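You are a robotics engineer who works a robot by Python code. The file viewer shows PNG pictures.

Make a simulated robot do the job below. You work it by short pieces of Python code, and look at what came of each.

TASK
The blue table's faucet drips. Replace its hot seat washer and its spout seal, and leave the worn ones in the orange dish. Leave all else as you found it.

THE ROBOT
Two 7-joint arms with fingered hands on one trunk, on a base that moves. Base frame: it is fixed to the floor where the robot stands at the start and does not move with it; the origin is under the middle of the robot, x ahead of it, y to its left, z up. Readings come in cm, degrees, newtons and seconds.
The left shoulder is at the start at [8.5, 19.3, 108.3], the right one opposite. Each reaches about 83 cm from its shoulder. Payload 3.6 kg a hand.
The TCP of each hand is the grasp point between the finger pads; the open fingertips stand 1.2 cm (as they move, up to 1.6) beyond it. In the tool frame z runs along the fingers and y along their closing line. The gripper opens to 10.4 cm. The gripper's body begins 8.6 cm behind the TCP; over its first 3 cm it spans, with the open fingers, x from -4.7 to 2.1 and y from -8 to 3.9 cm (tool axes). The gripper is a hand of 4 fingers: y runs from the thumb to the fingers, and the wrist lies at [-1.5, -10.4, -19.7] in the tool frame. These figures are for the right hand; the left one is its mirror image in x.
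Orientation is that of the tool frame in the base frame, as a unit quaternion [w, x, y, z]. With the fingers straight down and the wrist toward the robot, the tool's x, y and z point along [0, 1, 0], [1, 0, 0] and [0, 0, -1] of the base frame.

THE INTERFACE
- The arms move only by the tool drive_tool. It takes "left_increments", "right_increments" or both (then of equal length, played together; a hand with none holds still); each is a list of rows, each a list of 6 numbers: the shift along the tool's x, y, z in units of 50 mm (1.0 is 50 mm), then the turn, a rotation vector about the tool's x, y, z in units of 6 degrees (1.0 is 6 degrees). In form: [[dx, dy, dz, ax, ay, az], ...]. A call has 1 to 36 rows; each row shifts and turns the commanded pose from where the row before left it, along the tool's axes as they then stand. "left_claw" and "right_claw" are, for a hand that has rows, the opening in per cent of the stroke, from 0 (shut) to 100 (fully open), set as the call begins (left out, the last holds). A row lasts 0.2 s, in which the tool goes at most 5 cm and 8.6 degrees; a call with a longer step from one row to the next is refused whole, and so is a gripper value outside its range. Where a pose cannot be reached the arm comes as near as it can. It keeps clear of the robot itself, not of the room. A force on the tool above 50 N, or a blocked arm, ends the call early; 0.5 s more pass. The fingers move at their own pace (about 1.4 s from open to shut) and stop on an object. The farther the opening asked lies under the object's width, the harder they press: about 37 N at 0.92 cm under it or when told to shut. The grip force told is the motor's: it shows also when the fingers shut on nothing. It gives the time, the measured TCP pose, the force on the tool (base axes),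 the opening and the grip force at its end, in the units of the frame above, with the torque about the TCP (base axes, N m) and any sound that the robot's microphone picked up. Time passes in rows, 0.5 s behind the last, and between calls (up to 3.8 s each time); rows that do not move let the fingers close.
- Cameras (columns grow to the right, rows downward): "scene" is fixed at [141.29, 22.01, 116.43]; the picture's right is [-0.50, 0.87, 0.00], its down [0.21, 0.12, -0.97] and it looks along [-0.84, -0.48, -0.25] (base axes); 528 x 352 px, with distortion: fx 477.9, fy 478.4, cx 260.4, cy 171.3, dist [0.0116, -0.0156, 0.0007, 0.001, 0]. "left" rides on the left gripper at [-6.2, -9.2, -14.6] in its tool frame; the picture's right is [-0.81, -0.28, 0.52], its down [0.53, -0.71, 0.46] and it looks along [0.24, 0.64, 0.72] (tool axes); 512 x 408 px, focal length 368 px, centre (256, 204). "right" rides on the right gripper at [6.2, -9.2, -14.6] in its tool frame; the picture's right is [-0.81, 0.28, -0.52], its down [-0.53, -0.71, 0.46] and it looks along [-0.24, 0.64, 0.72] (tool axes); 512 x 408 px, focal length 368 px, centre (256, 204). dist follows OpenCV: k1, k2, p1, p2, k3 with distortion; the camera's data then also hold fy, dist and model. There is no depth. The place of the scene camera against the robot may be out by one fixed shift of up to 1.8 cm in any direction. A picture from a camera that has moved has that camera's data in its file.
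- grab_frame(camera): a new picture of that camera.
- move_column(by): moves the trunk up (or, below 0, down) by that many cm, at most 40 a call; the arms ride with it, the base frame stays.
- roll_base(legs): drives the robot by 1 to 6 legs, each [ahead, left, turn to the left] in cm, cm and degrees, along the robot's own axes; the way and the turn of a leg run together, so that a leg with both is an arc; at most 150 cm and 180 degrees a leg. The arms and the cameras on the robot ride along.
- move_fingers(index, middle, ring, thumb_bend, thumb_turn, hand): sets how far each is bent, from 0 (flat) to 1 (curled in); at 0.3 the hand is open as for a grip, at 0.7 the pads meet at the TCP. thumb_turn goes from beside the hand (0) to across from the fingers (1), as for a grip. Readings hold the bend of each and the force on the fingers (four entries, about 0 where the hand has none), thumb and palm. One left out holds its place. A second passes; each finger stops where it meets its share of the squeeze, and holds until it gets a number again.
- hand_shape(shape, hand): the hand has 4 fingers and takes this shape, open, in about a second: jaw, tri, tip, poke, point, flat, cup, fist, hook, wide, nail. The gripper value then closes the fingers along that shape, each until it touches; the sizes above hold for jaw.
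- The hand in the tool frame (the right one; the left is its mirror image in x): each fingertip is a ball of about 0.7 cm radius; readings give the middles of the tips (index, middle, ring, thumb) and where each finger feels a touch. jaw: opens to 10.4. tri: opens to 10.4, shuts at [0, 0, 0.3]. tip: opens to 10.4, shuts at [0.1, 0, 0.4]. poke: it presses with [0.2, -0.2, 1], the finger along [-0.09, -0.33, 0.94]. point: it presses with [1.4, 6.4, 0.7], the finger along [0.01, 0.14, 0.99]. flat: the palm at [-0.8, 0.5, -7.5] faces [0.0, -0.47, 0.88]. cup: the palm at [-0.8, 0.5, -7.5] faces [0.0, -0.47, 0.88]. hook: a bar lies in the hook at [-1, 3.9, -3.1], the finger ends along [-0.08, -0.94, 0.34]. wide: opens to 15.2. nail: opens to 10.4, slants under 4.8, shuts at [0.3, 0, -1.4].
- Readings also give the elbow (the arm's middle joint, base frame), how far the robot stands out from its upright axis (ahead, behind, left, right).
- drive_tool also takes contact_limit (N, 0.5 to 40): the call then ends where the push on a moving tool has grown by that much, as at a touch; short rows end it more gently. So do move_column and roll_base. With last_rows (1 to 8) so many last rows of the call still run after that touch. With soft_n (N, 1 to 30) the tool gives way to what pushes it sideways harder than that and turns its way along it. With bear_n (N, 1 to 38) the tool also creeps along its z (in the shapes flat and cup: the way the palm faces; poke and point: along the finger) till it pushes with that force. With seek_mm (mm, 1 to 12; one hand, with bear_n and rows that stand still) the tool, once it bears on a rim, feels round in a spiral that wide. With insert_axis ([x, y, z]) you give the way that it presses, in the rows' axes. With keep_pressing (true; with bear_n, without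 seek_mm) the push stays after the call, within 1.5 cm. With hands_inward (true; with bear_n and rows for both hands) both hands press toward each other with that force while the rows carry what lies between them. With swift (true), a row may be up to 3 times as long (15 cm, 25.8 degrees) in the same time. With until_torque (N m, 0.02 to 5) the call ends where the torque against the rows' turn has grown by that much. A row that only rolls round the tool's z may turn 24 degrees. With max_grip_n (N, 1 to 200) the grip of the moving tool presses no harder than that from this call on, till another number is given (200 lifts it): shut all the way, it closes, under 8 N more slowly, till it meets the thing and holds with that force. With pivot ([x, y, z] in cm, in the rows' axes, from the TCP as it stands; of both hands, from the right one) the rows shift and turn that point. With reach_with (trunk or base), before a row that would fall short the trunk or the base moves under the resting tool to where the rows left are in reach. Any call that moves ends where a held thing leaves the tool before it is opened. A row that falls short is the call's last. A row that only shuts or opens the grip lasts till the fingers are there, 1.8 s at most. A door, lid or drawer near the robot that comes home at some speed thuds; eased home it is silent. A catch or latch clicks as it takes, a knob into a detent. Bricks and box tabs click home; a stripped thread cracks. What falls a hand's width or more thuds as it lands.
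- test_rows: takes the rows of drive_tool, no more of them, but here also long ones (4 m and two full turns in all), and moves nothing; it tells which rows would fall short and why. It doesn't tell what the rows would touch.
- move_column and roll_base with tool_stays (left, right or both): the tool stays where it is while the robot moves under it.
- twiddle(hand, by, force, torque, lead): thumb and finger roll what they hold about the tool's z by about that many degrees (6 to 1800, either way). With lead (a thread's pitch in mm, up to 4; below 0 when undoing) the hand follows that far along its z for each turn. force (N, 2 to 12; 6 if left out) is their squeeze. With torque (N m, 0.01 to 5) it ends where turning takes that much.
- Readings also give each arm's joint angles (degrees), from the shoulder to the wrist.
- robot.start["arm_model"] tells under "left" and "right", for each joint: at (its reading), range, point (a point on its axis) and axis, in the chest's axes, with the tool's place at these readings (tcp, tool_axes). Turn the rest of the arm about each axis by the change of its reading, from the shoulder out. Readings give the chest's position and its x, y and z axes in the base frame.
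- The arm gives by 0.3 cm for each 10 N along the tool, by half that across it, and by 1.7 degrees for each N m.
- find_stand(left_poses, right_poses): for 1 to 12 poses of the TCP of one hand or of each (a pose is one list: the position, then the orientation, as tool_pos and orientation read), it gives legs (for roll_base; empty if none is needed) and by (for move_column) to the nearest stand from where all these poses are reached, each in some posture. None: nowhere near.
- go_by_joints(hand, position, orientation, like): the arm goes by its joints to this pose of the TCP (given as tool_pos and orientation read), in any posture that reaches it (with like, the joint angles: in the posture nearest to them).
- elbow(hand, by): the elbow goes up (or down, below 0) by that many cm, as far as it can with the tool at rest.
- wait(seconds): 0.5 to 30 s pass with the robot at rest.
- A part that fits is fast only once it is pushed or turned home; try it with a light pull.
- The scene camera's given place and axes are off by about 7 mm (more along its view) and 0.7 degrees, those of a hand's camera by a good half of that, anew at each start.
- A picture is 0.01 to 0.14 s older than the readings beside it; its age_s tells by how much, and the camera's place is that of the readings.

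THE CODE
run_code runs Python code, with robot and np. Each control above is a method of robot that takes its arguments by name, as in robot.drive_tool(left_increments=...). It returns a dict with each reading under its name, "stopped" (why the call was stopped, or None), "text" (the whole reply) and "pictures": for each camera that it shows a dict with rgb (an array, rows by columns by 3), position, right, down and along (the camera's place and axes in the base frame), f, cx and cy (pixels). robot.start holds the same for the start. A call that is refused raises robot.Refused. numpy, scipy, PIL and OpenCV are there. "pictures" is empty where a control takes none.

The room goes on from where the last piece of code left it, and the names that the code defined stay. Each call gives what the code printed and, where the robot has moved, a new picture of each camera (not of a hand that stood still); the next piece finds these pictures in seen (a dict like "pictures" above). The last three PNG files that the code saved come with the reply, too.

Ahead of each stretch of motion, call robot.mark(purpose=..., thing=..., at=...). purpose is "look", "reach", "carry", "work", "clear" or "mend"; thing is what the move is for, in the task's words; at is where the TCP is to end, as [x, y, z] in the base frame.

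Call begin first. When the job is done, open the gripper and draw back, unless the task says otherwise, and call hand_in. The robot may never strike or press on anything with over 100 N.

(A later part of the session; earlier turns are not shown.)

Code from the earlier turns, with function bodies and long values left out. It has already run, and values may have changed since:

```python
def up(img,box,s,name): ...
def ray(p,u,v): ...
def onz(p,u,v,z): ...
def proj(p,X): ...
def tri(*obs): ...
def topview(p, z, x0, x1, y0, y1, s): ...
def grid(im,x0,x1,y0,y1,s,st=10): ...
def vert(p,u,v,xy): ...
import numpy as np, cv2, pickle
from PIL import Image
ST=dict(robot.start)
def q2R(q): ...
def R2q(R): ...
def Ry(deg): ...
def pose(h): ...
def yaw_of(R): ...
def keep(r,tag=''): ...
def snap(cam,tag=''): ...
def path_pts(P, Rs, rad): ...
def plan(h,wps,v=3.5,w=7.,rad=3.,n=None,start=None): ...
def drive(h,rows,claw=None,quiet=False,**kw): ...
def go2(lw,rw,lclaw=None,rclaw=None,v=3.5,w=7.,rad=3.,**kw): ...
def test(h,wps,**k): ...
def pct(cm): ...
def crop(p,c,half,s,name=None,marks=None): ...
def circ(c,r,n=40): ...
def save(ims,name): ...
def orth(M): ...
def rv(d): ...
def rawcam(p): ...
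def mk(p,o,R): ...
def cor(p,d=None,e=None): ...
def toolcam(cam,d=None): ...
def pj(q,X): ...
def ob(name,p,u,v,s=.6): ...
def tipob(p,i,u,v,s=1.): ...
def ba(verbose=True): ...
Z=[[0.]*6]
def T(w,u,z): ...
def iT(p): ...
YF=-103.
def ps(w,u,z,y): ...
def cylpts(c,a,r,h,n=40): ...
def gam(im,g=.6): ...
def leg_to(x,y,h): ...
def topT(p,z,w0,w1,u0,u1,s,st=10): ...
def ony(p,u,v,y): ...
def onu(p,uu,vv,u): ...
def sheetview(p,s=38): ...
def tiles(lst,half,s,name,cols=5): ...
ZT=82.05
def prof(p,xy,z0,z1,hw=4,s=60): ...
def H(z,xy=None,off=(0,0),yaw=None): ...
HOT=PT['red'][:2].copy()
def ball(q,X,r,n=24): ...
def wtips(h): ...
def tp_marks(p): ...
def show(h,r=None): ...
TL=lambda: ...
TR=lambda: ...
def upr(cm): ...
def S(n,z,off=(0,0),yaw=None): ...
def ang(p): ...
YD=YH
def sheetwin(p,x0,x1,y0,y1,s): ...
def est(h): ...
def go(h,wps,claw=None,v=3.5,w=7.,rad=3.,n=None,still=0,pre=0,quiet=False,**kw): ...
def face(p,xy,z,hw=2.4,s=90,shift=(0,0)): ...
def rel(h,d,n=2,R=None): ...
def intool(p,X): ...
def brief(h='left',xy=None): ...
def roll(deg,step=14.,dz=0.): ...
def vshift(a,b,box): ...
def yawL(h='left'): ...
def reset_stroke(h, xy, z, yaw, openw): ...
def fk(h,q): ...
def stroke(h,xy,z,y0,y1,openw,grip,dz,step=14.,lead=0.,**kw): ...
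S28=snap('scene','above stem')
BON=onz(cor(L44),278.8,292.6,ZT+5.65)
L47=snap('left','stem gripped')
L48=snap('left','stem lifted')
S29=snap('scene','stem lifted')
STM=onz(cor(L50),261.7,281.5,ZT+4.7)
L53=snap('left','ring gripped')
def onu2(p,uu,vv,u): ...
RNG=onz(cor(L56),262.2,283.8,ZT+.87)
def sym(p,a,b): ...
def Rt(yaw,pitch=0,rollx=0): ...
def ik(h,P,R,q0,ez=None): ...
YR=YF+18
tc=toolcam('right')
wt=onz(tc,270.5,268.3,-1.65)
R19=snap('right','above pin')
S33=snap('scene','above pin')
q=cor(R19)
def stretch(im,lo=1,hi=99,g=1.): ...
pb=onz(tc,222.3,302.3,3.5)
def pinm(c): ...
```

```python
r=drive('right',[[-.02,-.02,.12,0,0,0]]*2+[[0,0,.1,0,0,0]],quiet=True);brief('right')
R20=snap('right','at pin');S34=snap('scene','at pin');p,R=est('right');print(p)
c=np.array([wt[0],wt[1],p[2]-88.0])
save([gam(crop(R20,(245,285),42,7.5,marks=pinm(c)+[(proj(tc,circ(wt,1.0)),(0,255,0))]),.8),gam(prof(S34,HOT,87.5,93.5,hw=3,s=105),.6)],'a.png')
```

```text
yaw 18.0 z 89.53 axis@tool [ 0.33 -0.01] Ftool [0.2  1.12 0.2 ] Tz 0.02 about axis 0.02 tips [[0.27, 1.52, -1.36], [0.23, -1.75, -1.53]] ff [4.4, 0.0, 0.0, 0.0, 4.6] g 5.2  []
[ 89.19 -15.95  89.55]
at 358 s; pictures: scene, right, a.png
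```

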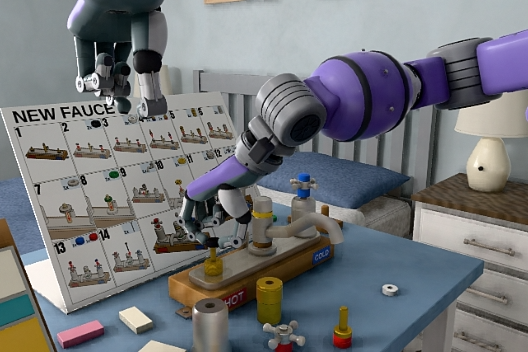

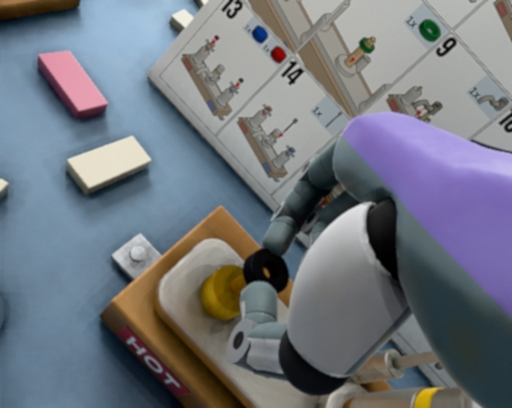

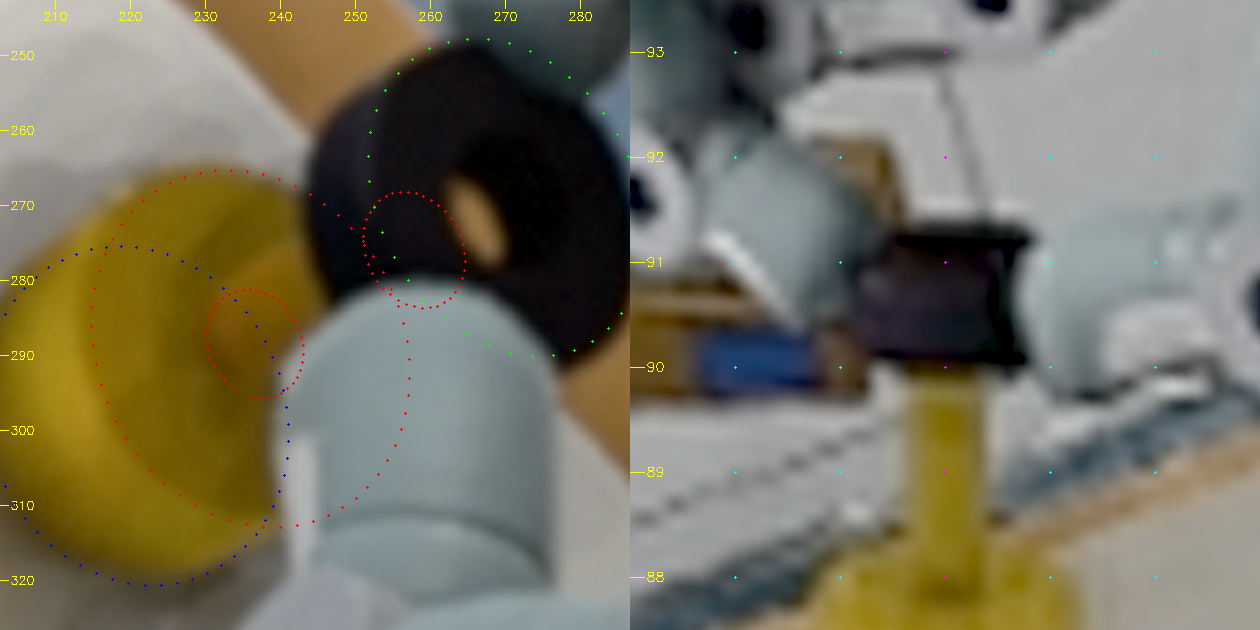

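```python
robot.mark(purpose='work',thing='new seat washer',at=[*map(float,HOT),87.2])
def dn(cm): return [0,0,cm/5,0,0,0]
r=drive('right',[[.02,.013,0,0,0,0]]+[dn(.1)]*4+[dn(.2)]*12,contact_limit=2.5,quiet=True);brief('right')
R21=snap('right','washer on');S35=snap('scene','washer on')
save([gam(crop(R21,(260,275),42,6),.7),gam(prof(S35,HOT,86,93,hw=3,s=72),.6)],'a.png')
```

```text
yaw 18.3 z 87.18 axis@tool [ 0.23 -0.02] Ftool [ 0.27  1.43 -0.9 ] Tz 0.01 about axis 0.01 tips [[0.27, 1.52, -1.36], [0.23, -1.75, -1.53]] ff [5.1, 0.0, 0.0, 0.0, 5.3] g 4.7 stopped in row 17 (right hand): the force on the tool changed by as much as was asked; the commanded pose now lies on the row's line, as far along as the tool got []
at 362 s; pictures: scene, right, a.png
```

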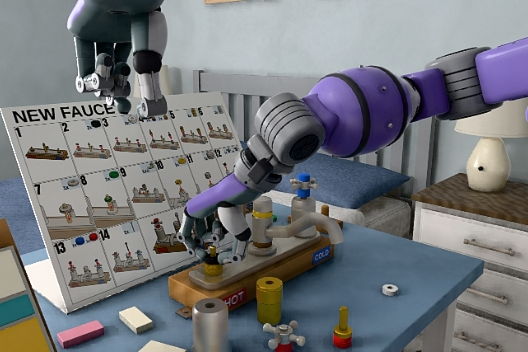

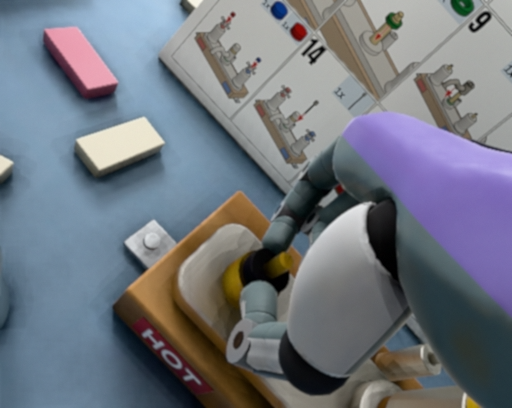

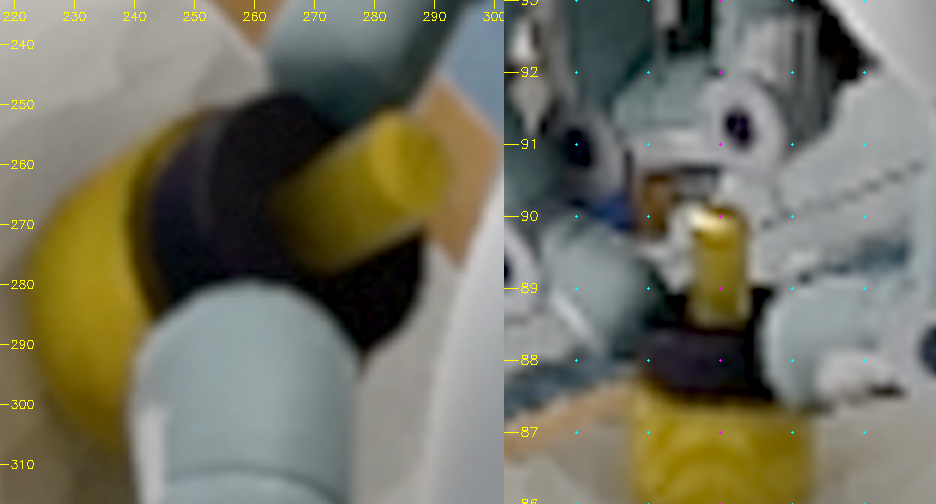

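```python
robot.mark(purpose='clear',thing='new seat washer',at=list(map(float,T(-2,-25,106))))
r=drive('right',Z*2+[upr(.5),upr(1.2),upr(2.),upr(2.5)],claw=pct(3.4),quiet=True)
R22=snap('right','washer seated')
r=go('right',[(T(0,10,103),YR),(T(-2,-25,106),YF+12)],rad=6,quiet=True)
S36=snap('scene','washer seated')
robot.mark(purpose='reach',thing='white ring of the hot valve',at=[*map(float,RNG[:2]),81.3])
RO=(-.27,-.1)
wp=[(T(-14,4,101),YD),H(97,RNG[:2],RO),H(83.2,RNG[:2],RO)]
r=go('left',wp,rad=[6,5],claw=pct(3.3));print(iT(ST['left_elbow']))
L64=snap('left','above ring');q=cor(L64)
save([crop(L64,(255,280),45,5,marks=[tp_marks(L64),(proj(q,circ(RNG,1.1)),(255,0,0))]),gam(prof(S36,HOT,85,92.5,hw=3,s=60),.7),gam(crop(R22,(215,305),45,5),.7)],'a.png')
```

```text
[left] t=371.7 pos [74.75  5.02 83.22] T [-17.04  -8.98  83.22] yaw -36.0 tilt [ 0.1 -0. ] F [-0.4, -0.9, 0.7] Tq [-0.01, 0.02, -0.02] gap 3.35 grip 0.0
    tips [[-0.23, 2.31, -1.42], [0.83, -0.45, -4.78], [2.49, -0.72, -5.53], [-0.24, -2.49, -1.46]] ff [0.1, 0.0, 0.0, 0.1, 0.0, 0.0] q [103.5, -1.5, -112.2, 102.7, 33.9, -65.0, 87.0]
[-19.08  24.9  113.04]
at 372 s; pictures: scene, right, left, a.png
```

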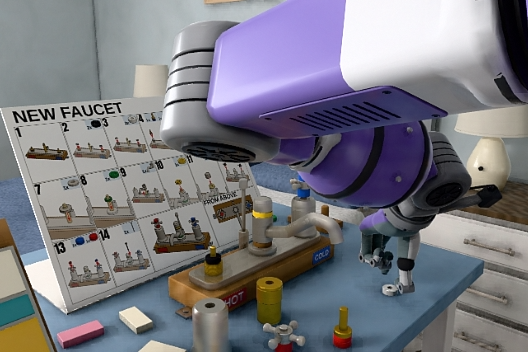

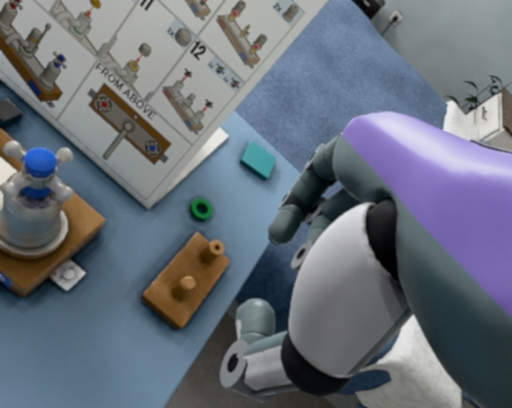

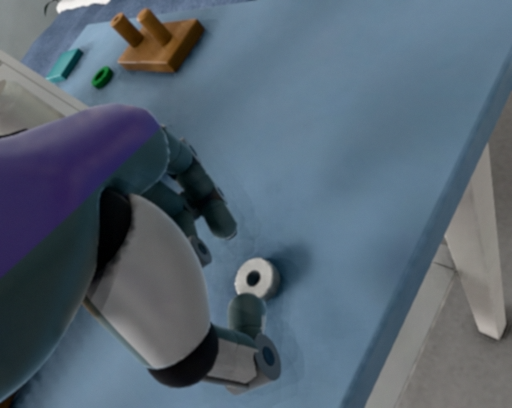

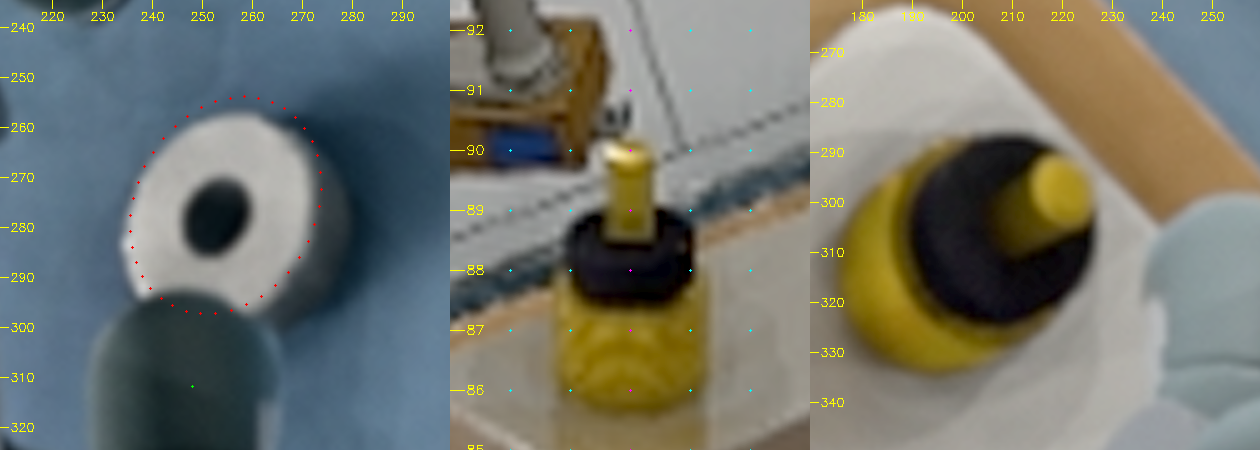

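```python
def nailpick(h,uv,ztop,target,zdown=81.65,grip=5,lift=4):
    p,R=est(h);c=onz(toolcam(h),*uv,p[2]-ztop);dx,dy=c[0]-target[0],c[1]-target[1];dz=p[2]-zdown;print('seen at',c)
    drive(h,[[dx/5,dy/5,dz*.4/5,0,0,0],[0,0,dz*.4/5,0,0,0],[0,0,dz*.2/5,0,0,0]],quiet=True)
    drive(h,Z*4,bear_n=3,quiet=True);print('down z',pose(h)[0][2],ST[h+'_contact_force']);a=snap(h,'nails down')
    drive(h,Z*3,claw=0,max_grip_n=grip,bear_n=3,quiet=True);zc=est(h)[0][2]
    drive(h,[upr(.8)]*lift);b=snap(h,'picked');return a,b,zc
a,L65,zc=nailpick('left',(252.8,278),ZT+.87,RO,grip=6);print(zc)
save([crop(a,(240,268),40,6,marks=[tp_marks(a)]),crop(L65,(240,268),40,6,marks=[tp_marks(L65)]),crop(L53,(240,268),40,6,marks=[tp_marks(L53)])],'a.png')
```

```text
seen at [-0.13 -0.12  0.32]
down z 81.35 [-0.5, -1.9, 2.1]
[left] t=376.8 pos [74.91  5.1  84.39] T [-17.15  -8.85  84.39] yaw -35.9 tilt [0.3 0. ] F [0.0, 0.1, 0.3] Tq [0.01, -0.01, 0.02] gap 1.55 grip 6.0
    tips [[-0.27, 1.52, -1.28], [0.83, -0.25, -5.9], [2.46, -0.54, -6.53], [-0.39, -1.63, -1.51]] ff [5.7, 0.0, 0.1, 0.0, 5.8, 0.1] q [103.7, -0.5, -110.5, 104.0, 34.7, -66.2, 85.7]
     left_touch: [[-0.3, 0.96, -1.3], -, -, [-0.28, -1.15, -1.35]]
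81.35293843528972
at 377 s; pictures: scene, left, a.png
```

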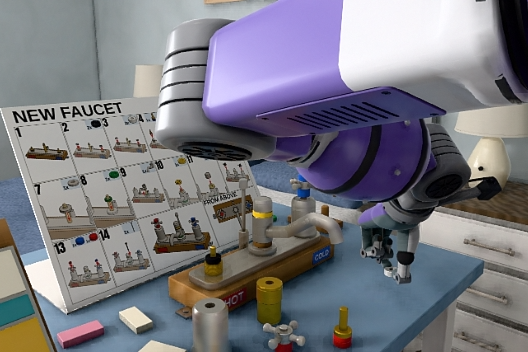

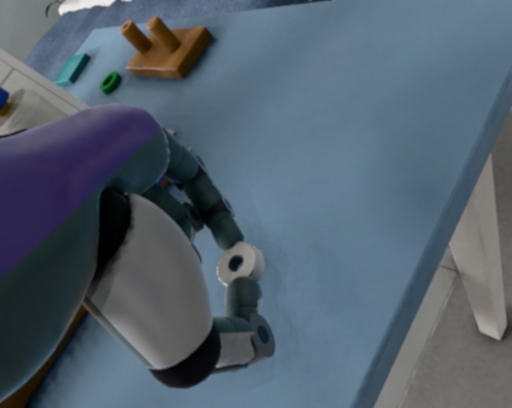

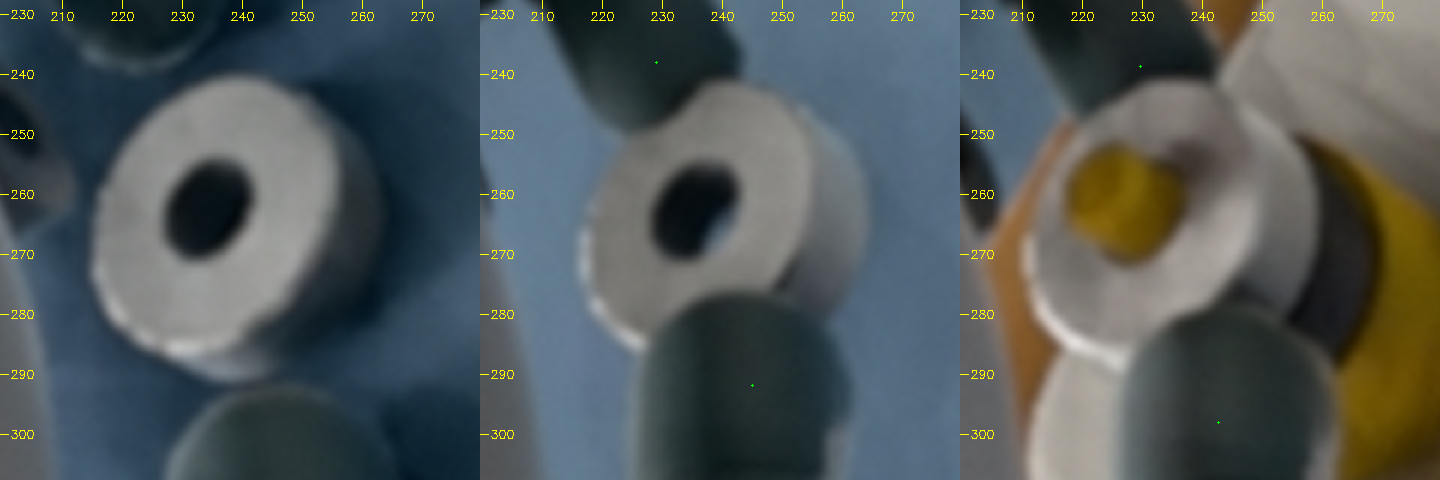

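```python
tl=TL();rt=onz(tl,235.5,262.8,-1.6);print(rt)
robot.mark(purpose='carry',thing='white ring of the hot valve',at=[*map(float,HOT),88.0])
r=go('left',[H(97.5,RNG[:2],RO),(T(-12,7,98.5),YD),H(96,off=rt[:2]),H(91.0,off=rt[:2])],rad=[5,5,2],quiet=True);brief()
L66=snap('left','ring above pin');S37=snap('scene','ring above pin');p,R=est('left');print(p)
def stackm(tc,xy,pz,levels,col=(255,0,0)): return [(proj(tc,circ([xy[0],xy[1],pz-z],r,int(24+r*24))),col) for z,r in levels]
save([gam(crop(L66,(258,278),45,7,marks=stackm(tl,rt,p[2],[(88.75,1.0),(88.75,.4),(86.25,1.25),(90.3,.3)])+stackm(tl,rt,0,[(1.6,1.08),(.75,1.08),(1.6,.43)],(0,255,0))),.8),gam(prof(S37,HOT,87.5,93.5,hw=3,s=105),.7)],'a.png')
```

```text
[-0.39 -0.16 -1.6 ]
yaw -36.0 z 90.86 axis@tool [-0.37 -0.18] Ftool [0.57 0.1  1.  ] Tz 0.00 about axis 0.00 tips [[-0.32, 1.55, -1.34], [-0.39, -1.63, -1.51]] ff [6.0, 0.0, 0.0, 0.0, 6.0] g 6.3  []
[ 89.74 -16.29  90.88]
at 380 s; pictures: scene, left, a.png
```

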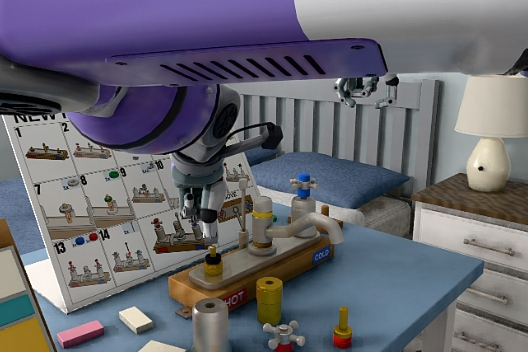

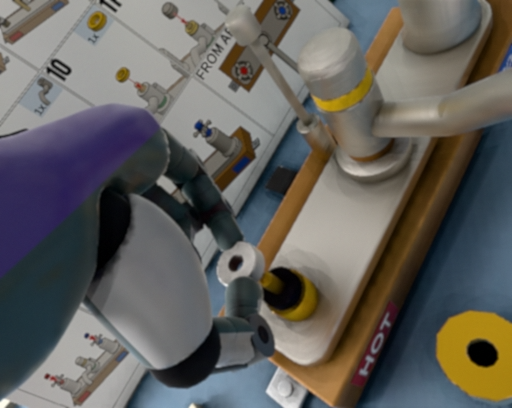

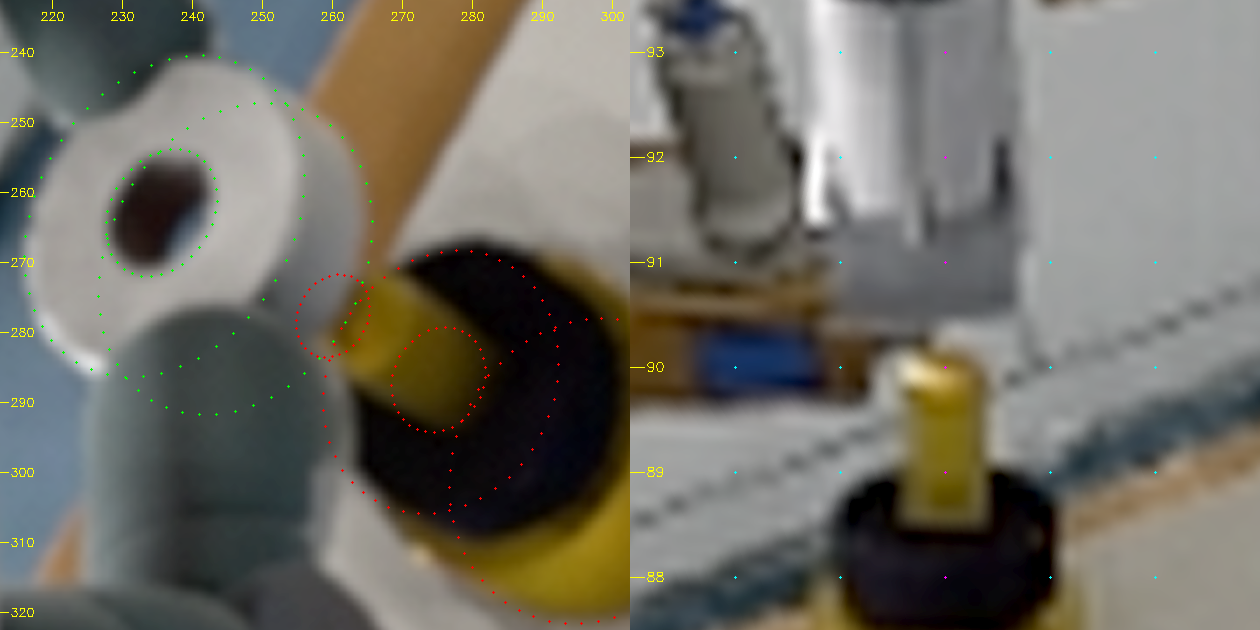

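```python
pb=onz(tl,277.3,286.2,p[2]-88.75);d=pb[:2]-rt[:2];print(d,'at lift-off:',onz(tl,272,288.5,91.28-88.75)[:2]-onz(tl,230,262.5,-1.6)[:2])
robot.mark(purpose='work',thing='white ring of the hot valve',at=[*map(float,HOT),88.0])
r=drive('left',[[d[0]/5,d[1]/5,.1,0,0,0],dn(.4),dn(.2)]+[dn(.12)]*4+[dn(.2)]*9,contact_limit=2.5,quiet=True);brief()
L67=snap('left','ring on');S38=snap('scene','ring on')
save([crop(L67,(245,272),42,6),gam(prof(S38,HOT,86,93,hw=3,s=72),.7)],'a.png')
```

```text
[-0.12 -0.04] at lift-off: [0.09 0.04]
yaw -36.2 z 88.07 axis@tool [-0.24 -0.18] Ftool [-0.65 -1.09 -0.6 ] Tz -0.03 about axis -0.03 tips [[-0.31, 1.38, -1.4], [-0.22, -1.86, -1.54]] ff [6.1, 0.1, 0.0, 0.1, 6.6] g 6.6 stopped in row 15 (left hand): the force on the tool changed by as much as was asked; the commanded pose now lies on the row's line, as far along as the tool got []
at 384 s; pictures: scene, left, a.png
```

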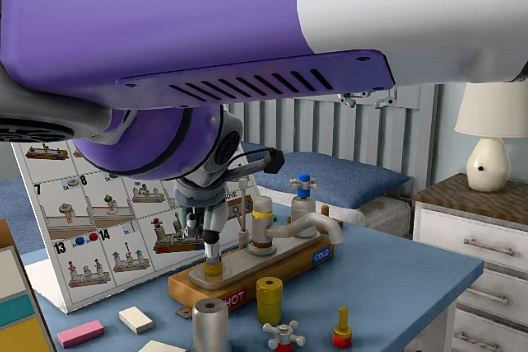

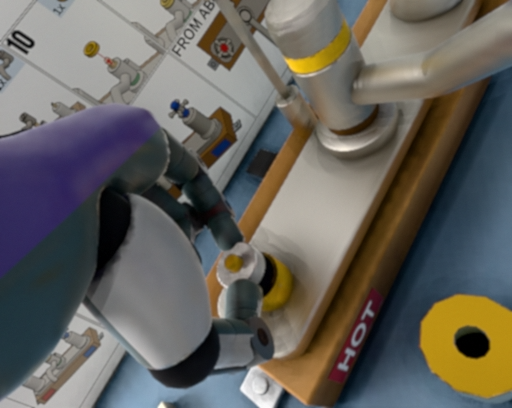

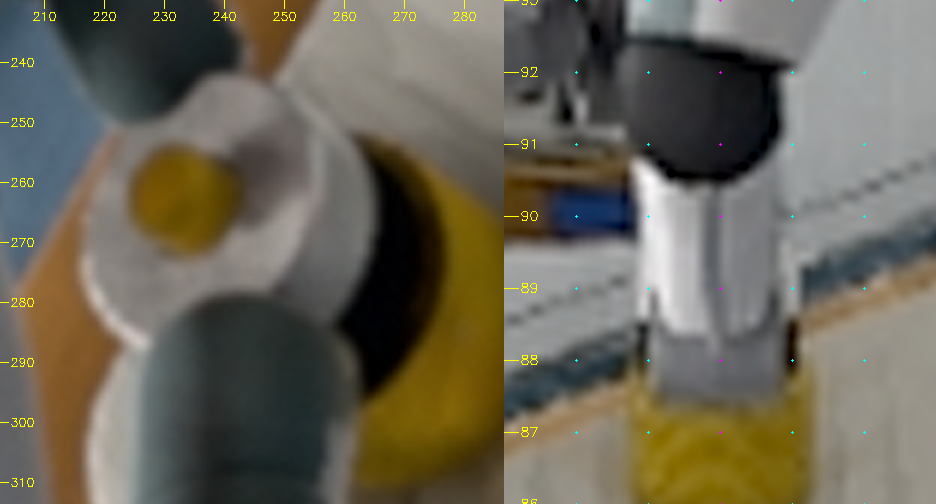

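```python
robot.mark(purpose='clear',thing='white ring of the hot valve',at=[*map(float,HOT),94])
r=drive('left',Z*2+[upr(.5),upr(1.2),upr(2.),upr(2.)],claw=pct(3.4),quiet=True)
r=keep(robot.hand_shape(shape='tip',hand='left'))
L68=snap('left','ring seated');S39=snap('scene','ring seated')
robot.mark(purpose='reach',thing='hot stem',at=[*map(float,STM[:2]),83.8])
TO=(-.05,-.12)
r=go('left',[H(96),H(94,STM[:2],TO),H(88.8,STM[:2],TO)],rad=[1.5,4],claw=pct(3.8))
L69=snap('left','above stem');q=cor(L69)
save([crop(L69,(280,292),45,6,marks=[tp_marks(L69),(proj(q,circ([*STM[:2],86.7],.48)),(255,0,0)),(proj(q,circ([*STM[:2],83.9],1.1)),(255,0,0)),(proj(q,circ([*STM[:2],ZT],1.1)),(0,255,255))]),prof(S39,HOT,85,94,hw=3,s=60),prof(S29,HOT,85,94,hw=3,s=60)],'a.png')
```

```text
[left] t=389.4 pos [90.23  3.75 89.09] T [-19.28   6.39  89.09] yaw -36.2 tilt [-0.1  0. ] F [1.0, 0.6, 0.0] Tq [0.01, -0.01, 0.01] gap 3.89 grip 0.1
    tips [[-0.03, 2.46, 0.41], [0.75, -0.29, -4.67], [2.49, -0.68, -5.5], [-0.14, -2.74, 0.3]] ff [0.0, 0.0, 0.0, 0.1, 0.0, 0.0] q [106.4, 29.7, -108.2, 133.7, 31.5, -69.5, 80.3]
at 389 s; pictures: scene, left, a.png
```

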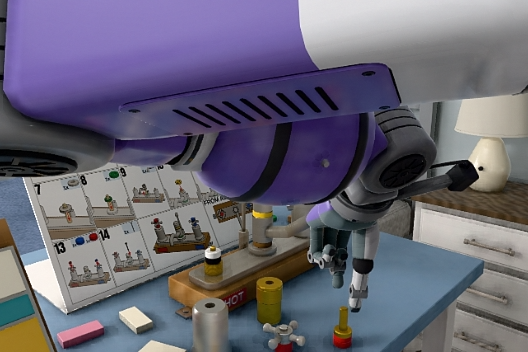

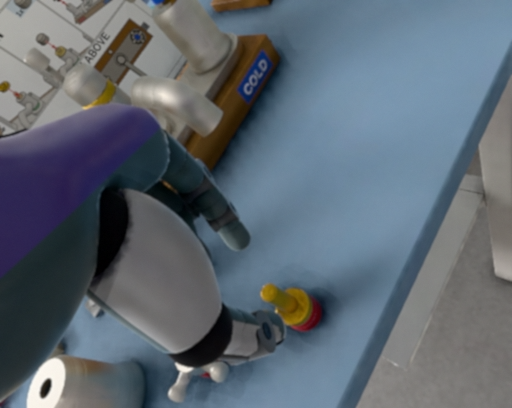

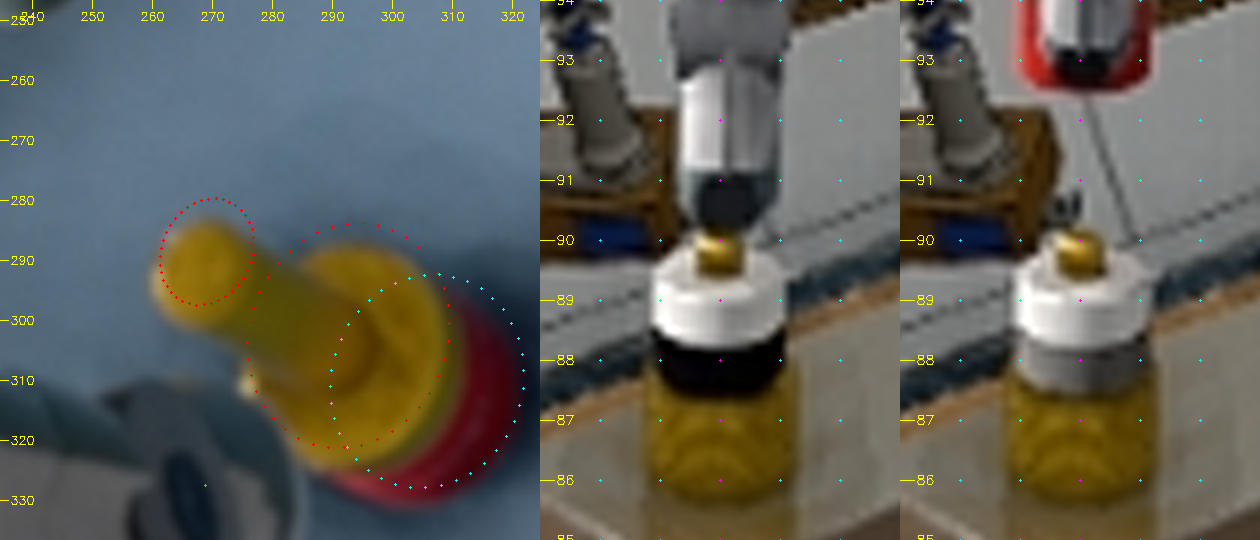

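```python
def approach(h,uv,zfeat,target,zgo,**kw):
    p,R=est(h);c=onz(toolcam(h),*uv,p[2]-zfeat);dx,dy=c[0]-target[0],c[1]-target[1];dz=p[2]-zgo;print('seen at',c)
    n=max(3,int(dz/1.2)+2);wt_=np.minimum(1,np.minimum((np.arange(n)+.8)/1.8,(n-np.arange(n)-.4)/2.));wt_/=wt_.sum()
    rows=[[dx/10*(i<2),dy/10*(i<2),dz*wt_[i]/5,0,0,0] for i in range(n)]
    return drive(h,[[float(x) for x in r] for r in rows],quiet=True,**kw)
r=approach('left',(291.3,305.8),83.9,TO,83.8)
r=drive('left',Z*3,claw=0,max_grip_n=8)
L70=snap('left','stem regripped')
robot.mark(purpose='carry',thing='hot stem',at=[*map(float,HOT),91.4])
p,R=est('left')
r=go('left',[(p+[0,0,11.5],YD),H(96,off=TO),H(93.3,off=TO)],rad=[5,2],quiet=True);brief()
L71=snap('left','stem above pin');S40=snap('scene','stem above pin');p,R=est('left');print(p)
save([crop(L70,(256,275),45,5.5),crop(L71,(266,285),45,5.5),crop(L48,(266,285),45,5.5)],'a.png')
Image.fromarray(prof(S40,HOT,88,95,hw=3,s=70)).save('b.png')
```

```text
seen at [ 0.18 -0.14  5.12]
[left] t=393.2 pos [90.24  3.32 83.89] T [-18.86   6.49  83.89] yaw -36.2 tilt [-0.1  0. ] F [-0.2, 0.4, 0.6] Tq [-0.04, 0.03, -0.01] gap 1.65 grip 8.0
    tips [[-0.11, 1.41, 0.43], [0.84, -0.24, -5.59], [2.48, -0.67, -6.45], [0.02, -1.69, 0.26]] ff [6.8, 0.1, 0.0, 0.0, 6.4, 0.0] q [100.2, 29.3, -112.2, 128.1, 23.0, -65.5, 80.7]
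     left_touch: [[-0.06, 1.11, 0.4], -, -, [-0.16, -1.05, 0.28]]
yaw -36.2 z 93.18 axis@tool [-0.08 -0.17] Ftool [ 0.77  0.79 -0.2 ] Tz 0.00 about axis 0.00 tips [[-0.11, 1.41, 0.43], [0.01, -1.59, 0.26]] ff [7.0, 0.1, 0.0, 0.1, 6.8] g 8.1  []
[ 89.56 -16.01  93.13]
at 396 s; pictures: scene, left, a.png, b.png
```

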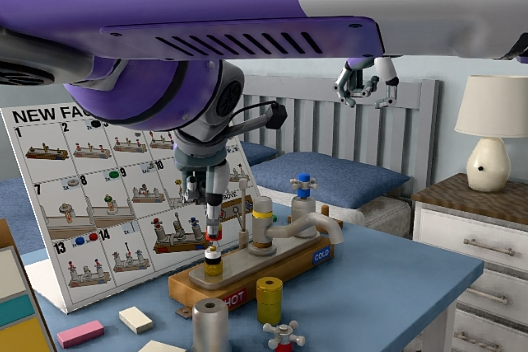

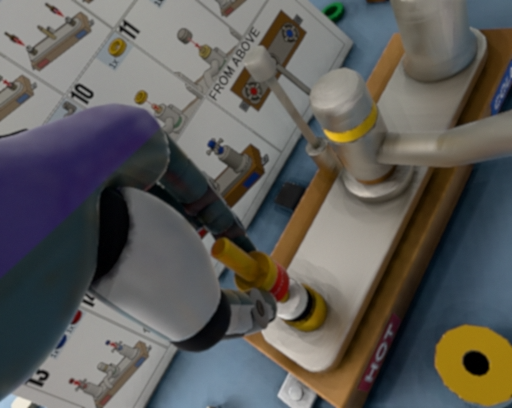

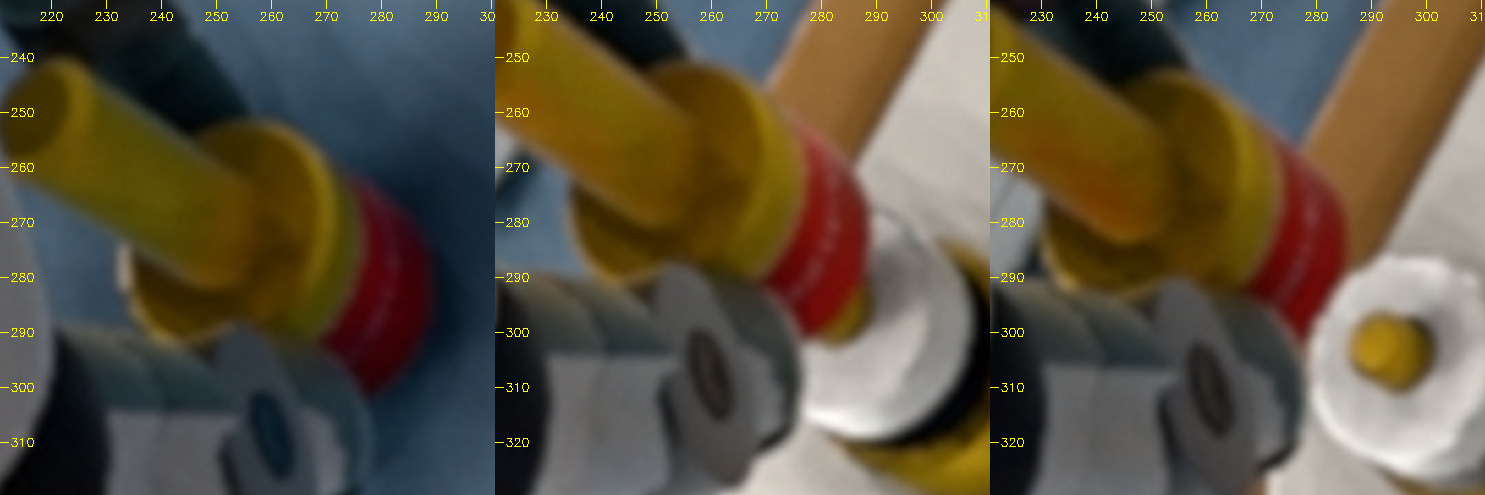

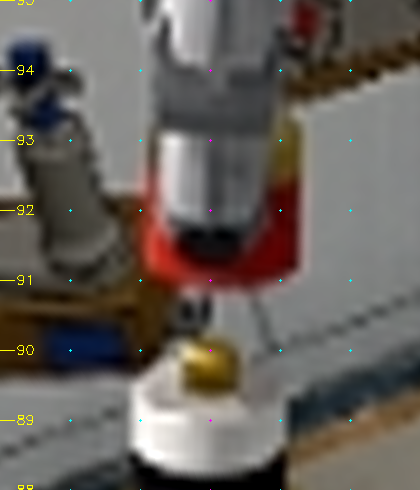

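```python
def fitc(p,xy0,circles,rng=.35,mask=None):
    # circles: (z_tool, r, a0, a1) ; image-angle range of the visible arc (deg, 0=right, 90=down)
    tc=toolcam(p['cam']);im=cv2.GaussianBlur(p['rgb'].astype(np.float32),(0,0),.6);best=[]
    from scipy.ndimage import map_coordinates as mc
    for dx in np.arange(-rng,rng+.001,.025):
        for dy in np.arange(-rng,rng+.001,.025):
            s=0
            for z,r,a0,a1 in circles:
                c=[xy0[0]+dx,xy0[1]+dy,z];u=proj(tc,circ(c,r,60));c0=u.mean(0);n=u-c0;n/=np.linalg.norm(n,axis=1)[:,None]
                an=np.degrees(np.arctan2(n[:,1],n[:,0]));k=((an-a0)%360)<((a1-a0)%360 or 360);u=u[k];n=n[k]
                g=[mc(im[...,ch],(u+n*.8)[:,::-1].T,order=1)-mc(im[...,ch],(u-n*.8)[:,::-1].T,order=1) for ch in range(3)]
                s+=np.sqrt(np.linalg.norm(g,axis=0)).mean()
            best.append((s,xy0[0]+dx,xy0[1]+dy))
    return np.array(max(best)[1:])
def cm(p,xy,circles,col): return [(proj(toolcam(p['cam']),circ([xy[0],xy[1],c[0]],c[1],int(24+24*c[1]))),col) for c in circles]
cs=[(-.1,1.1,120,330),(1.8,1.1,-40,60)];s_=fitc(L71,(-.2,-.1),cs)
cr=[(p[2]-89.6,1.08,60,120),(p[2]-88.75,1.08,-50,90),(p[2]-86.25,1.25,-40,110)];r_=fitc(L71,TO,cr)
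cs0=[(-.2,1.1,120,330),(1.7,1.1,-40,60)];s0=fitc(L48,(0,-.1),cs0);z0=94.65
cr0=[(z0-89.6,1.08,60,300),(z0-88.75,1.08,-50,90),(z0-86.25,1.25,-40,110)];r0=fitc(L48,TO,cr0)
print(s_,r_,r_-s_,'ref',r0-s0)
save([crop(L71,(280,292),52,6,marks=cm(L71,s_,cs,(0,255,0))+cm(L71,r_,cr,(255,0,0))),crop(L48,(285,295),52,6,marks=cm(L48,s0,cs0,(0,255,0))+cm(L48,r0,cr0,(255,0,0)))],'a.png')
```

```text
[-0.3  -0.02] [-0.1  -0.17] [ 0.2  -0.15] ref [ 0.08 -0.12]
at 396 s; pictures: a.png
```

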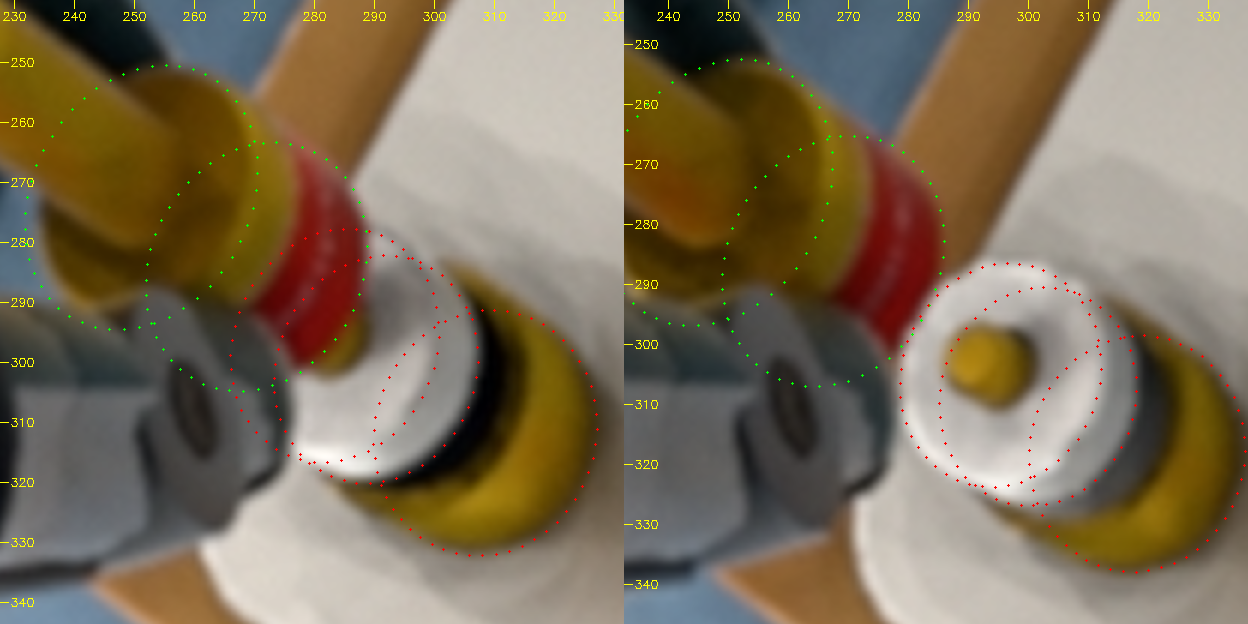

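```python
robot.mark(purpose='work',thing='hot stem',at=[*map(float,HOT),91.4])
r=drive('left',[[.14/5,-.06/5,.07,0,0,0],dn(.3),dn(.2)]+[dn(.12)]*11,contact_limit=3,quiet=True);brief()
L72=snap('left','stem on');S41=snap('scene','stem on')
save([crop(L72,(266,280),45,5.5),crop(L47,(266,280),45,5.5),prof(S41,HOT,86,95,hw=3,s=55)],'a.png')
```

```text
yaw -36.2 z 91.43 axis@tool [-0.24  0.02] Ftool [-0.22 -1.12 -0.5 ] Tz 0.03 about axis 0.03 tips [[-0.11, 1.41, 0.43], [0.01, -1.59, 0.26]] ff [7.2, 0.0, 0.1, 0.1, 7.0] g 8.0 stopped in row 13 (left hand): the force on the tool changed by as much as was asked; the commanded pose now lies on the row's line, as far along as the tool got []
at 399 s; pictures: scene, left, a.png
```

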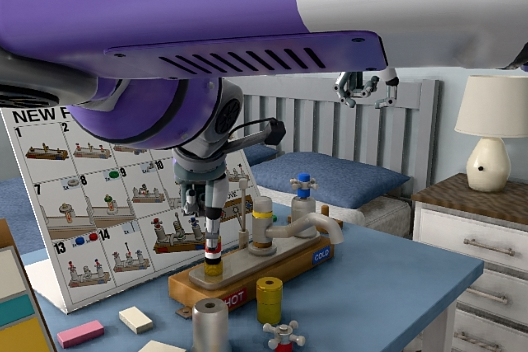

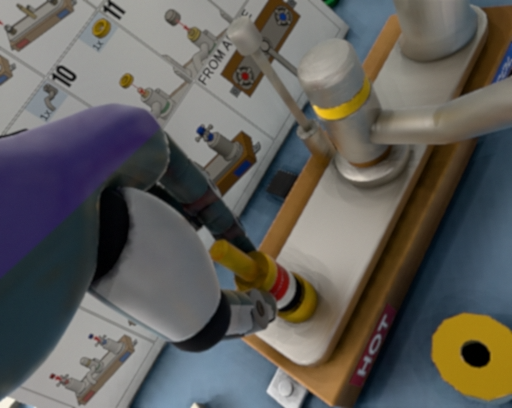

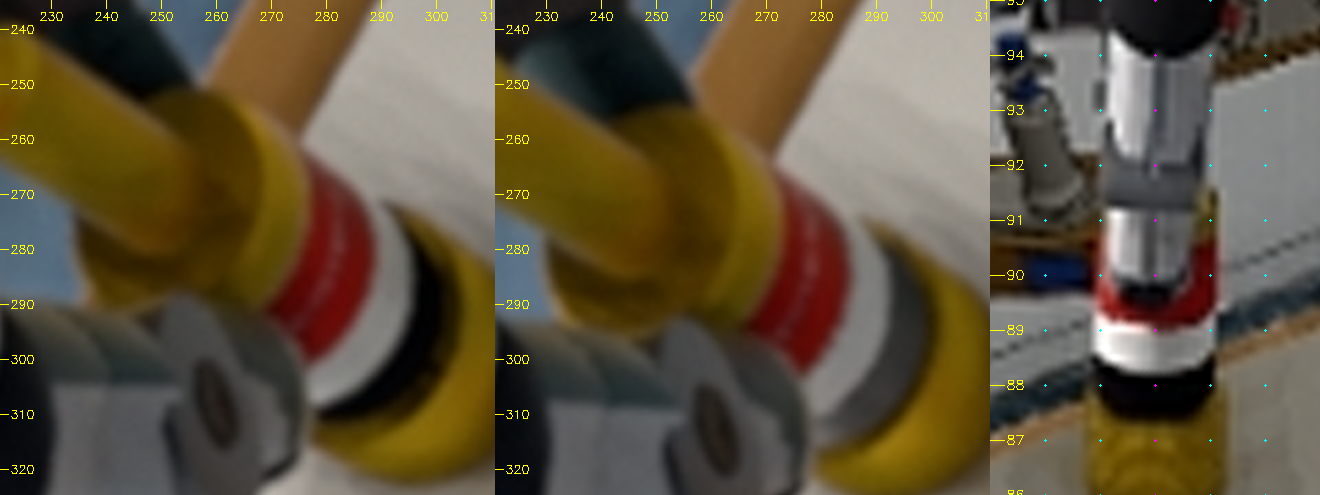

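```python
robot.mark(purpose='clear',thing='hot stem',at=[*map(float,HOT),97])
r=drive('left',Z*2+[upr(.6),upr(1.4),upr(2.),upr(1.8)],claw=pct(4.2),quiet=True)
r=keep(robot.hand_shape(shape='tri',hand='left'))
S42=snap('scene','stem seated')
robot.mark(purpose='reach',thing='hot bonnet',at=[*map(float,BON[:2]),86.3])
r=go('left',[H(97,BON[:2]),H(90.5,BON[:2])],rad=4,claw=pct(4.9),n=8)
L73=snap('left','above bonnet');q=cor(L73)
save([crop(L73,(280,292),50,5.4,marks=[tp_marks(L73),(proj(q,circ(BON,.55)),(255,0,0)),(proj(q,circ(BON,1.62)),(255,0,0)),(proj(q,circ([*BON[:2],ZT],1.55)),(0,255,255))]),prof(S42,HOT,85,96,hw=3,s=49.1)[:540],prof(S28,HOT,85,96,hw=3,s=49.1)[:540]],'a.png')
```

```text
[left] t=404.6 pos [89.92 -6.4  90.51] T [-9.32  8.37 90.51] yaw -36.2 tilt [-0.1  0. ] F [-1.0, -0.4, 0.6] Tq [0.03, -0.01, -0.01] gap 4.85 grip 0.0
    tips [[-0.87, 3.25, 0.44], [0.91, 3.27, 0.37], [2.41, -0.7, -5.5], [-0.01, -3.16, 0.34]] ff [0.0, 0.0, 0.0, 0.0, 0.0, 0.0] q [111.3, 33.5, -104.9, 118.0, 45.3, -55.3, 63.3]
at 405 s; pictures: scene, left, a.png
```

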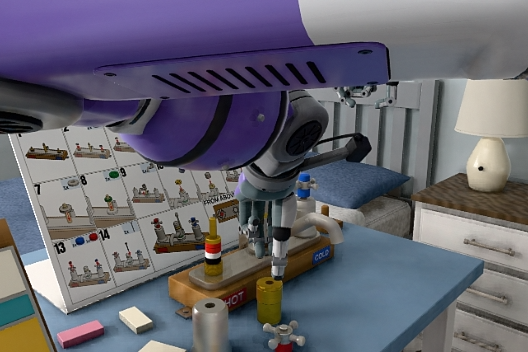

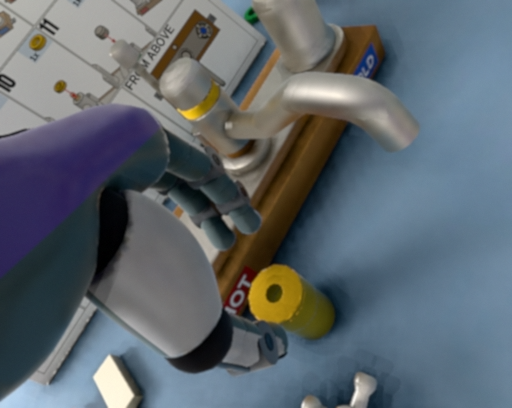

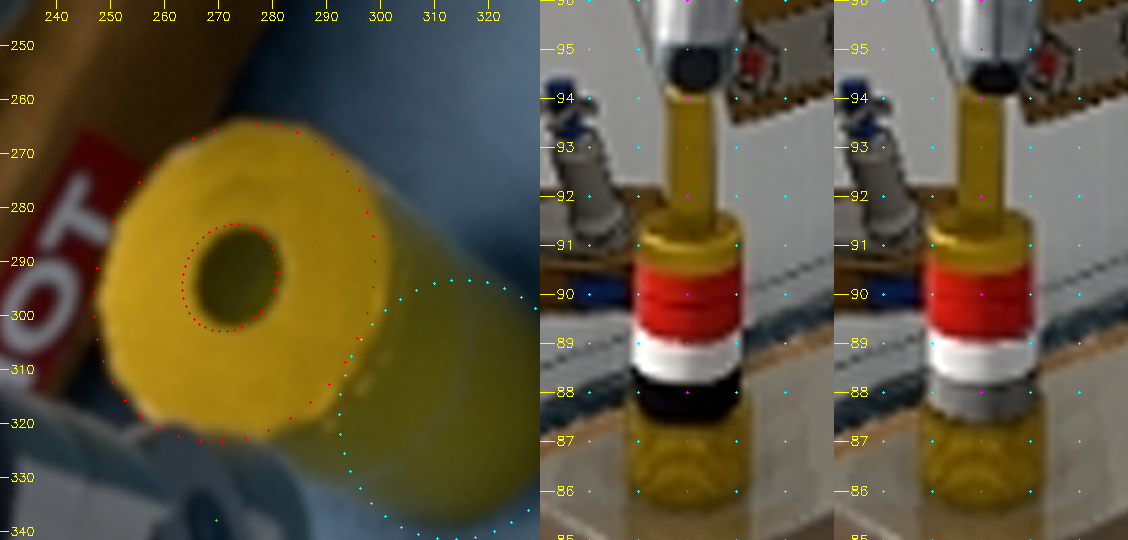

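```python
r=approach('left',(274,292.6),87.7,(0,-.12),86.3)
r=drive('left',Z*3,claw=0,max_grip_n=10)
L74=snap('left','bonnet regripped');p,R=est('left');ZB=p[2]-ZT;print(p,ZB)
robot.mark(purpose='carry',thing='hot bonnet',at=[*map(float,HOT),91.3])
YB=YF+50
r=go('left',[(p+[0,0,8],YD),(p+[0,0,14.5],YF),H(101,off=(0,-.12),yaw=YB-10),H(97.6,off=(0,-.12),yaw=YB)],rad=[2,4,1.2],w=7.5,quiet=True);brief()
L75=snap('left','bonnet over stem');S43=snap('scene','bonnet over stem');p,R=est('left');print(p)
cb=[(ZB-5.65,1.6,200,30),(ZB-5.65,.52,0,360),(ZB,1.55,-40,60)];b0=fitc(L74,(0,-.12),cb[:2]);b1=fitc(L75,(0,-.12),cb[:2]);b2=fitc(L75,(0,-.12),cb[2:]);print(b0,b1,b2)
cr=[(p[2]-88.75,1.08,-40,90),(p[2]-86.25,1.25,-40,110)];r_=fitc(L75,(0,-.12),cr);print(r_)
save([crop(L75,(290,295),75,4.2,marks=cm(L75,b1,cb,(0,255,0))+cm(L75,r_,cr,(255,0,0))),prof(S43,HOT,85,100,hw=3,s=42)],'a.png')
```

```text
seen at [ 0.07 -0.03  2.88]
[left] t=407.9 pos [89.99 -6.45 86.34] T [-9.29  8.45 86.34] yaw -36.2 tilt [-0.1  0. ] F [0.4, 0.5, 0.7] Tq [-0.05, 0.03, 0.01] gap 2.75 grip 9.8
    tips [[-0.78, 1.94, 0.33], [0.84, 2.11, 0.39], [2.48, -0.6, -6.23], [-0.02, -2.1, 0.35]] ff [4.7, 5.4, 0.1, 0.1, 9.7, 0.0] q [105.8, 32.5, -107.0, 114.3, 38.7, -52.3, 64.6]
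     left_touch: [[-0.53, 1.57, 0.45], [0.72, 1.61, 0.42], -, [-0.08, -1.61, 0.3]]
[90.01 -6.47 86.39] 4.3357045748779655
yaw 50.5 z 97.54 axis@tool [ 0.07 -0.21] Ftool [-0.59 -0.06  1.  ] Tz -0.01 about axis -0.01 tips [[-0.78, 1.94, 0.33], [0.84, 2.11, 0.39], [-0.02, -2.1, 0.35]] ff [5.0, 5.3, 0.0, 0.0, 9.6] g 10.4  []
[ 89.65 -16.07  97.48]
[-0.12 -0.22] [-0.15 -0.22] [ 0.05 -0.02]
[ 0.   -0.24]
at 411 s; pictures: scene, left, a.png
```

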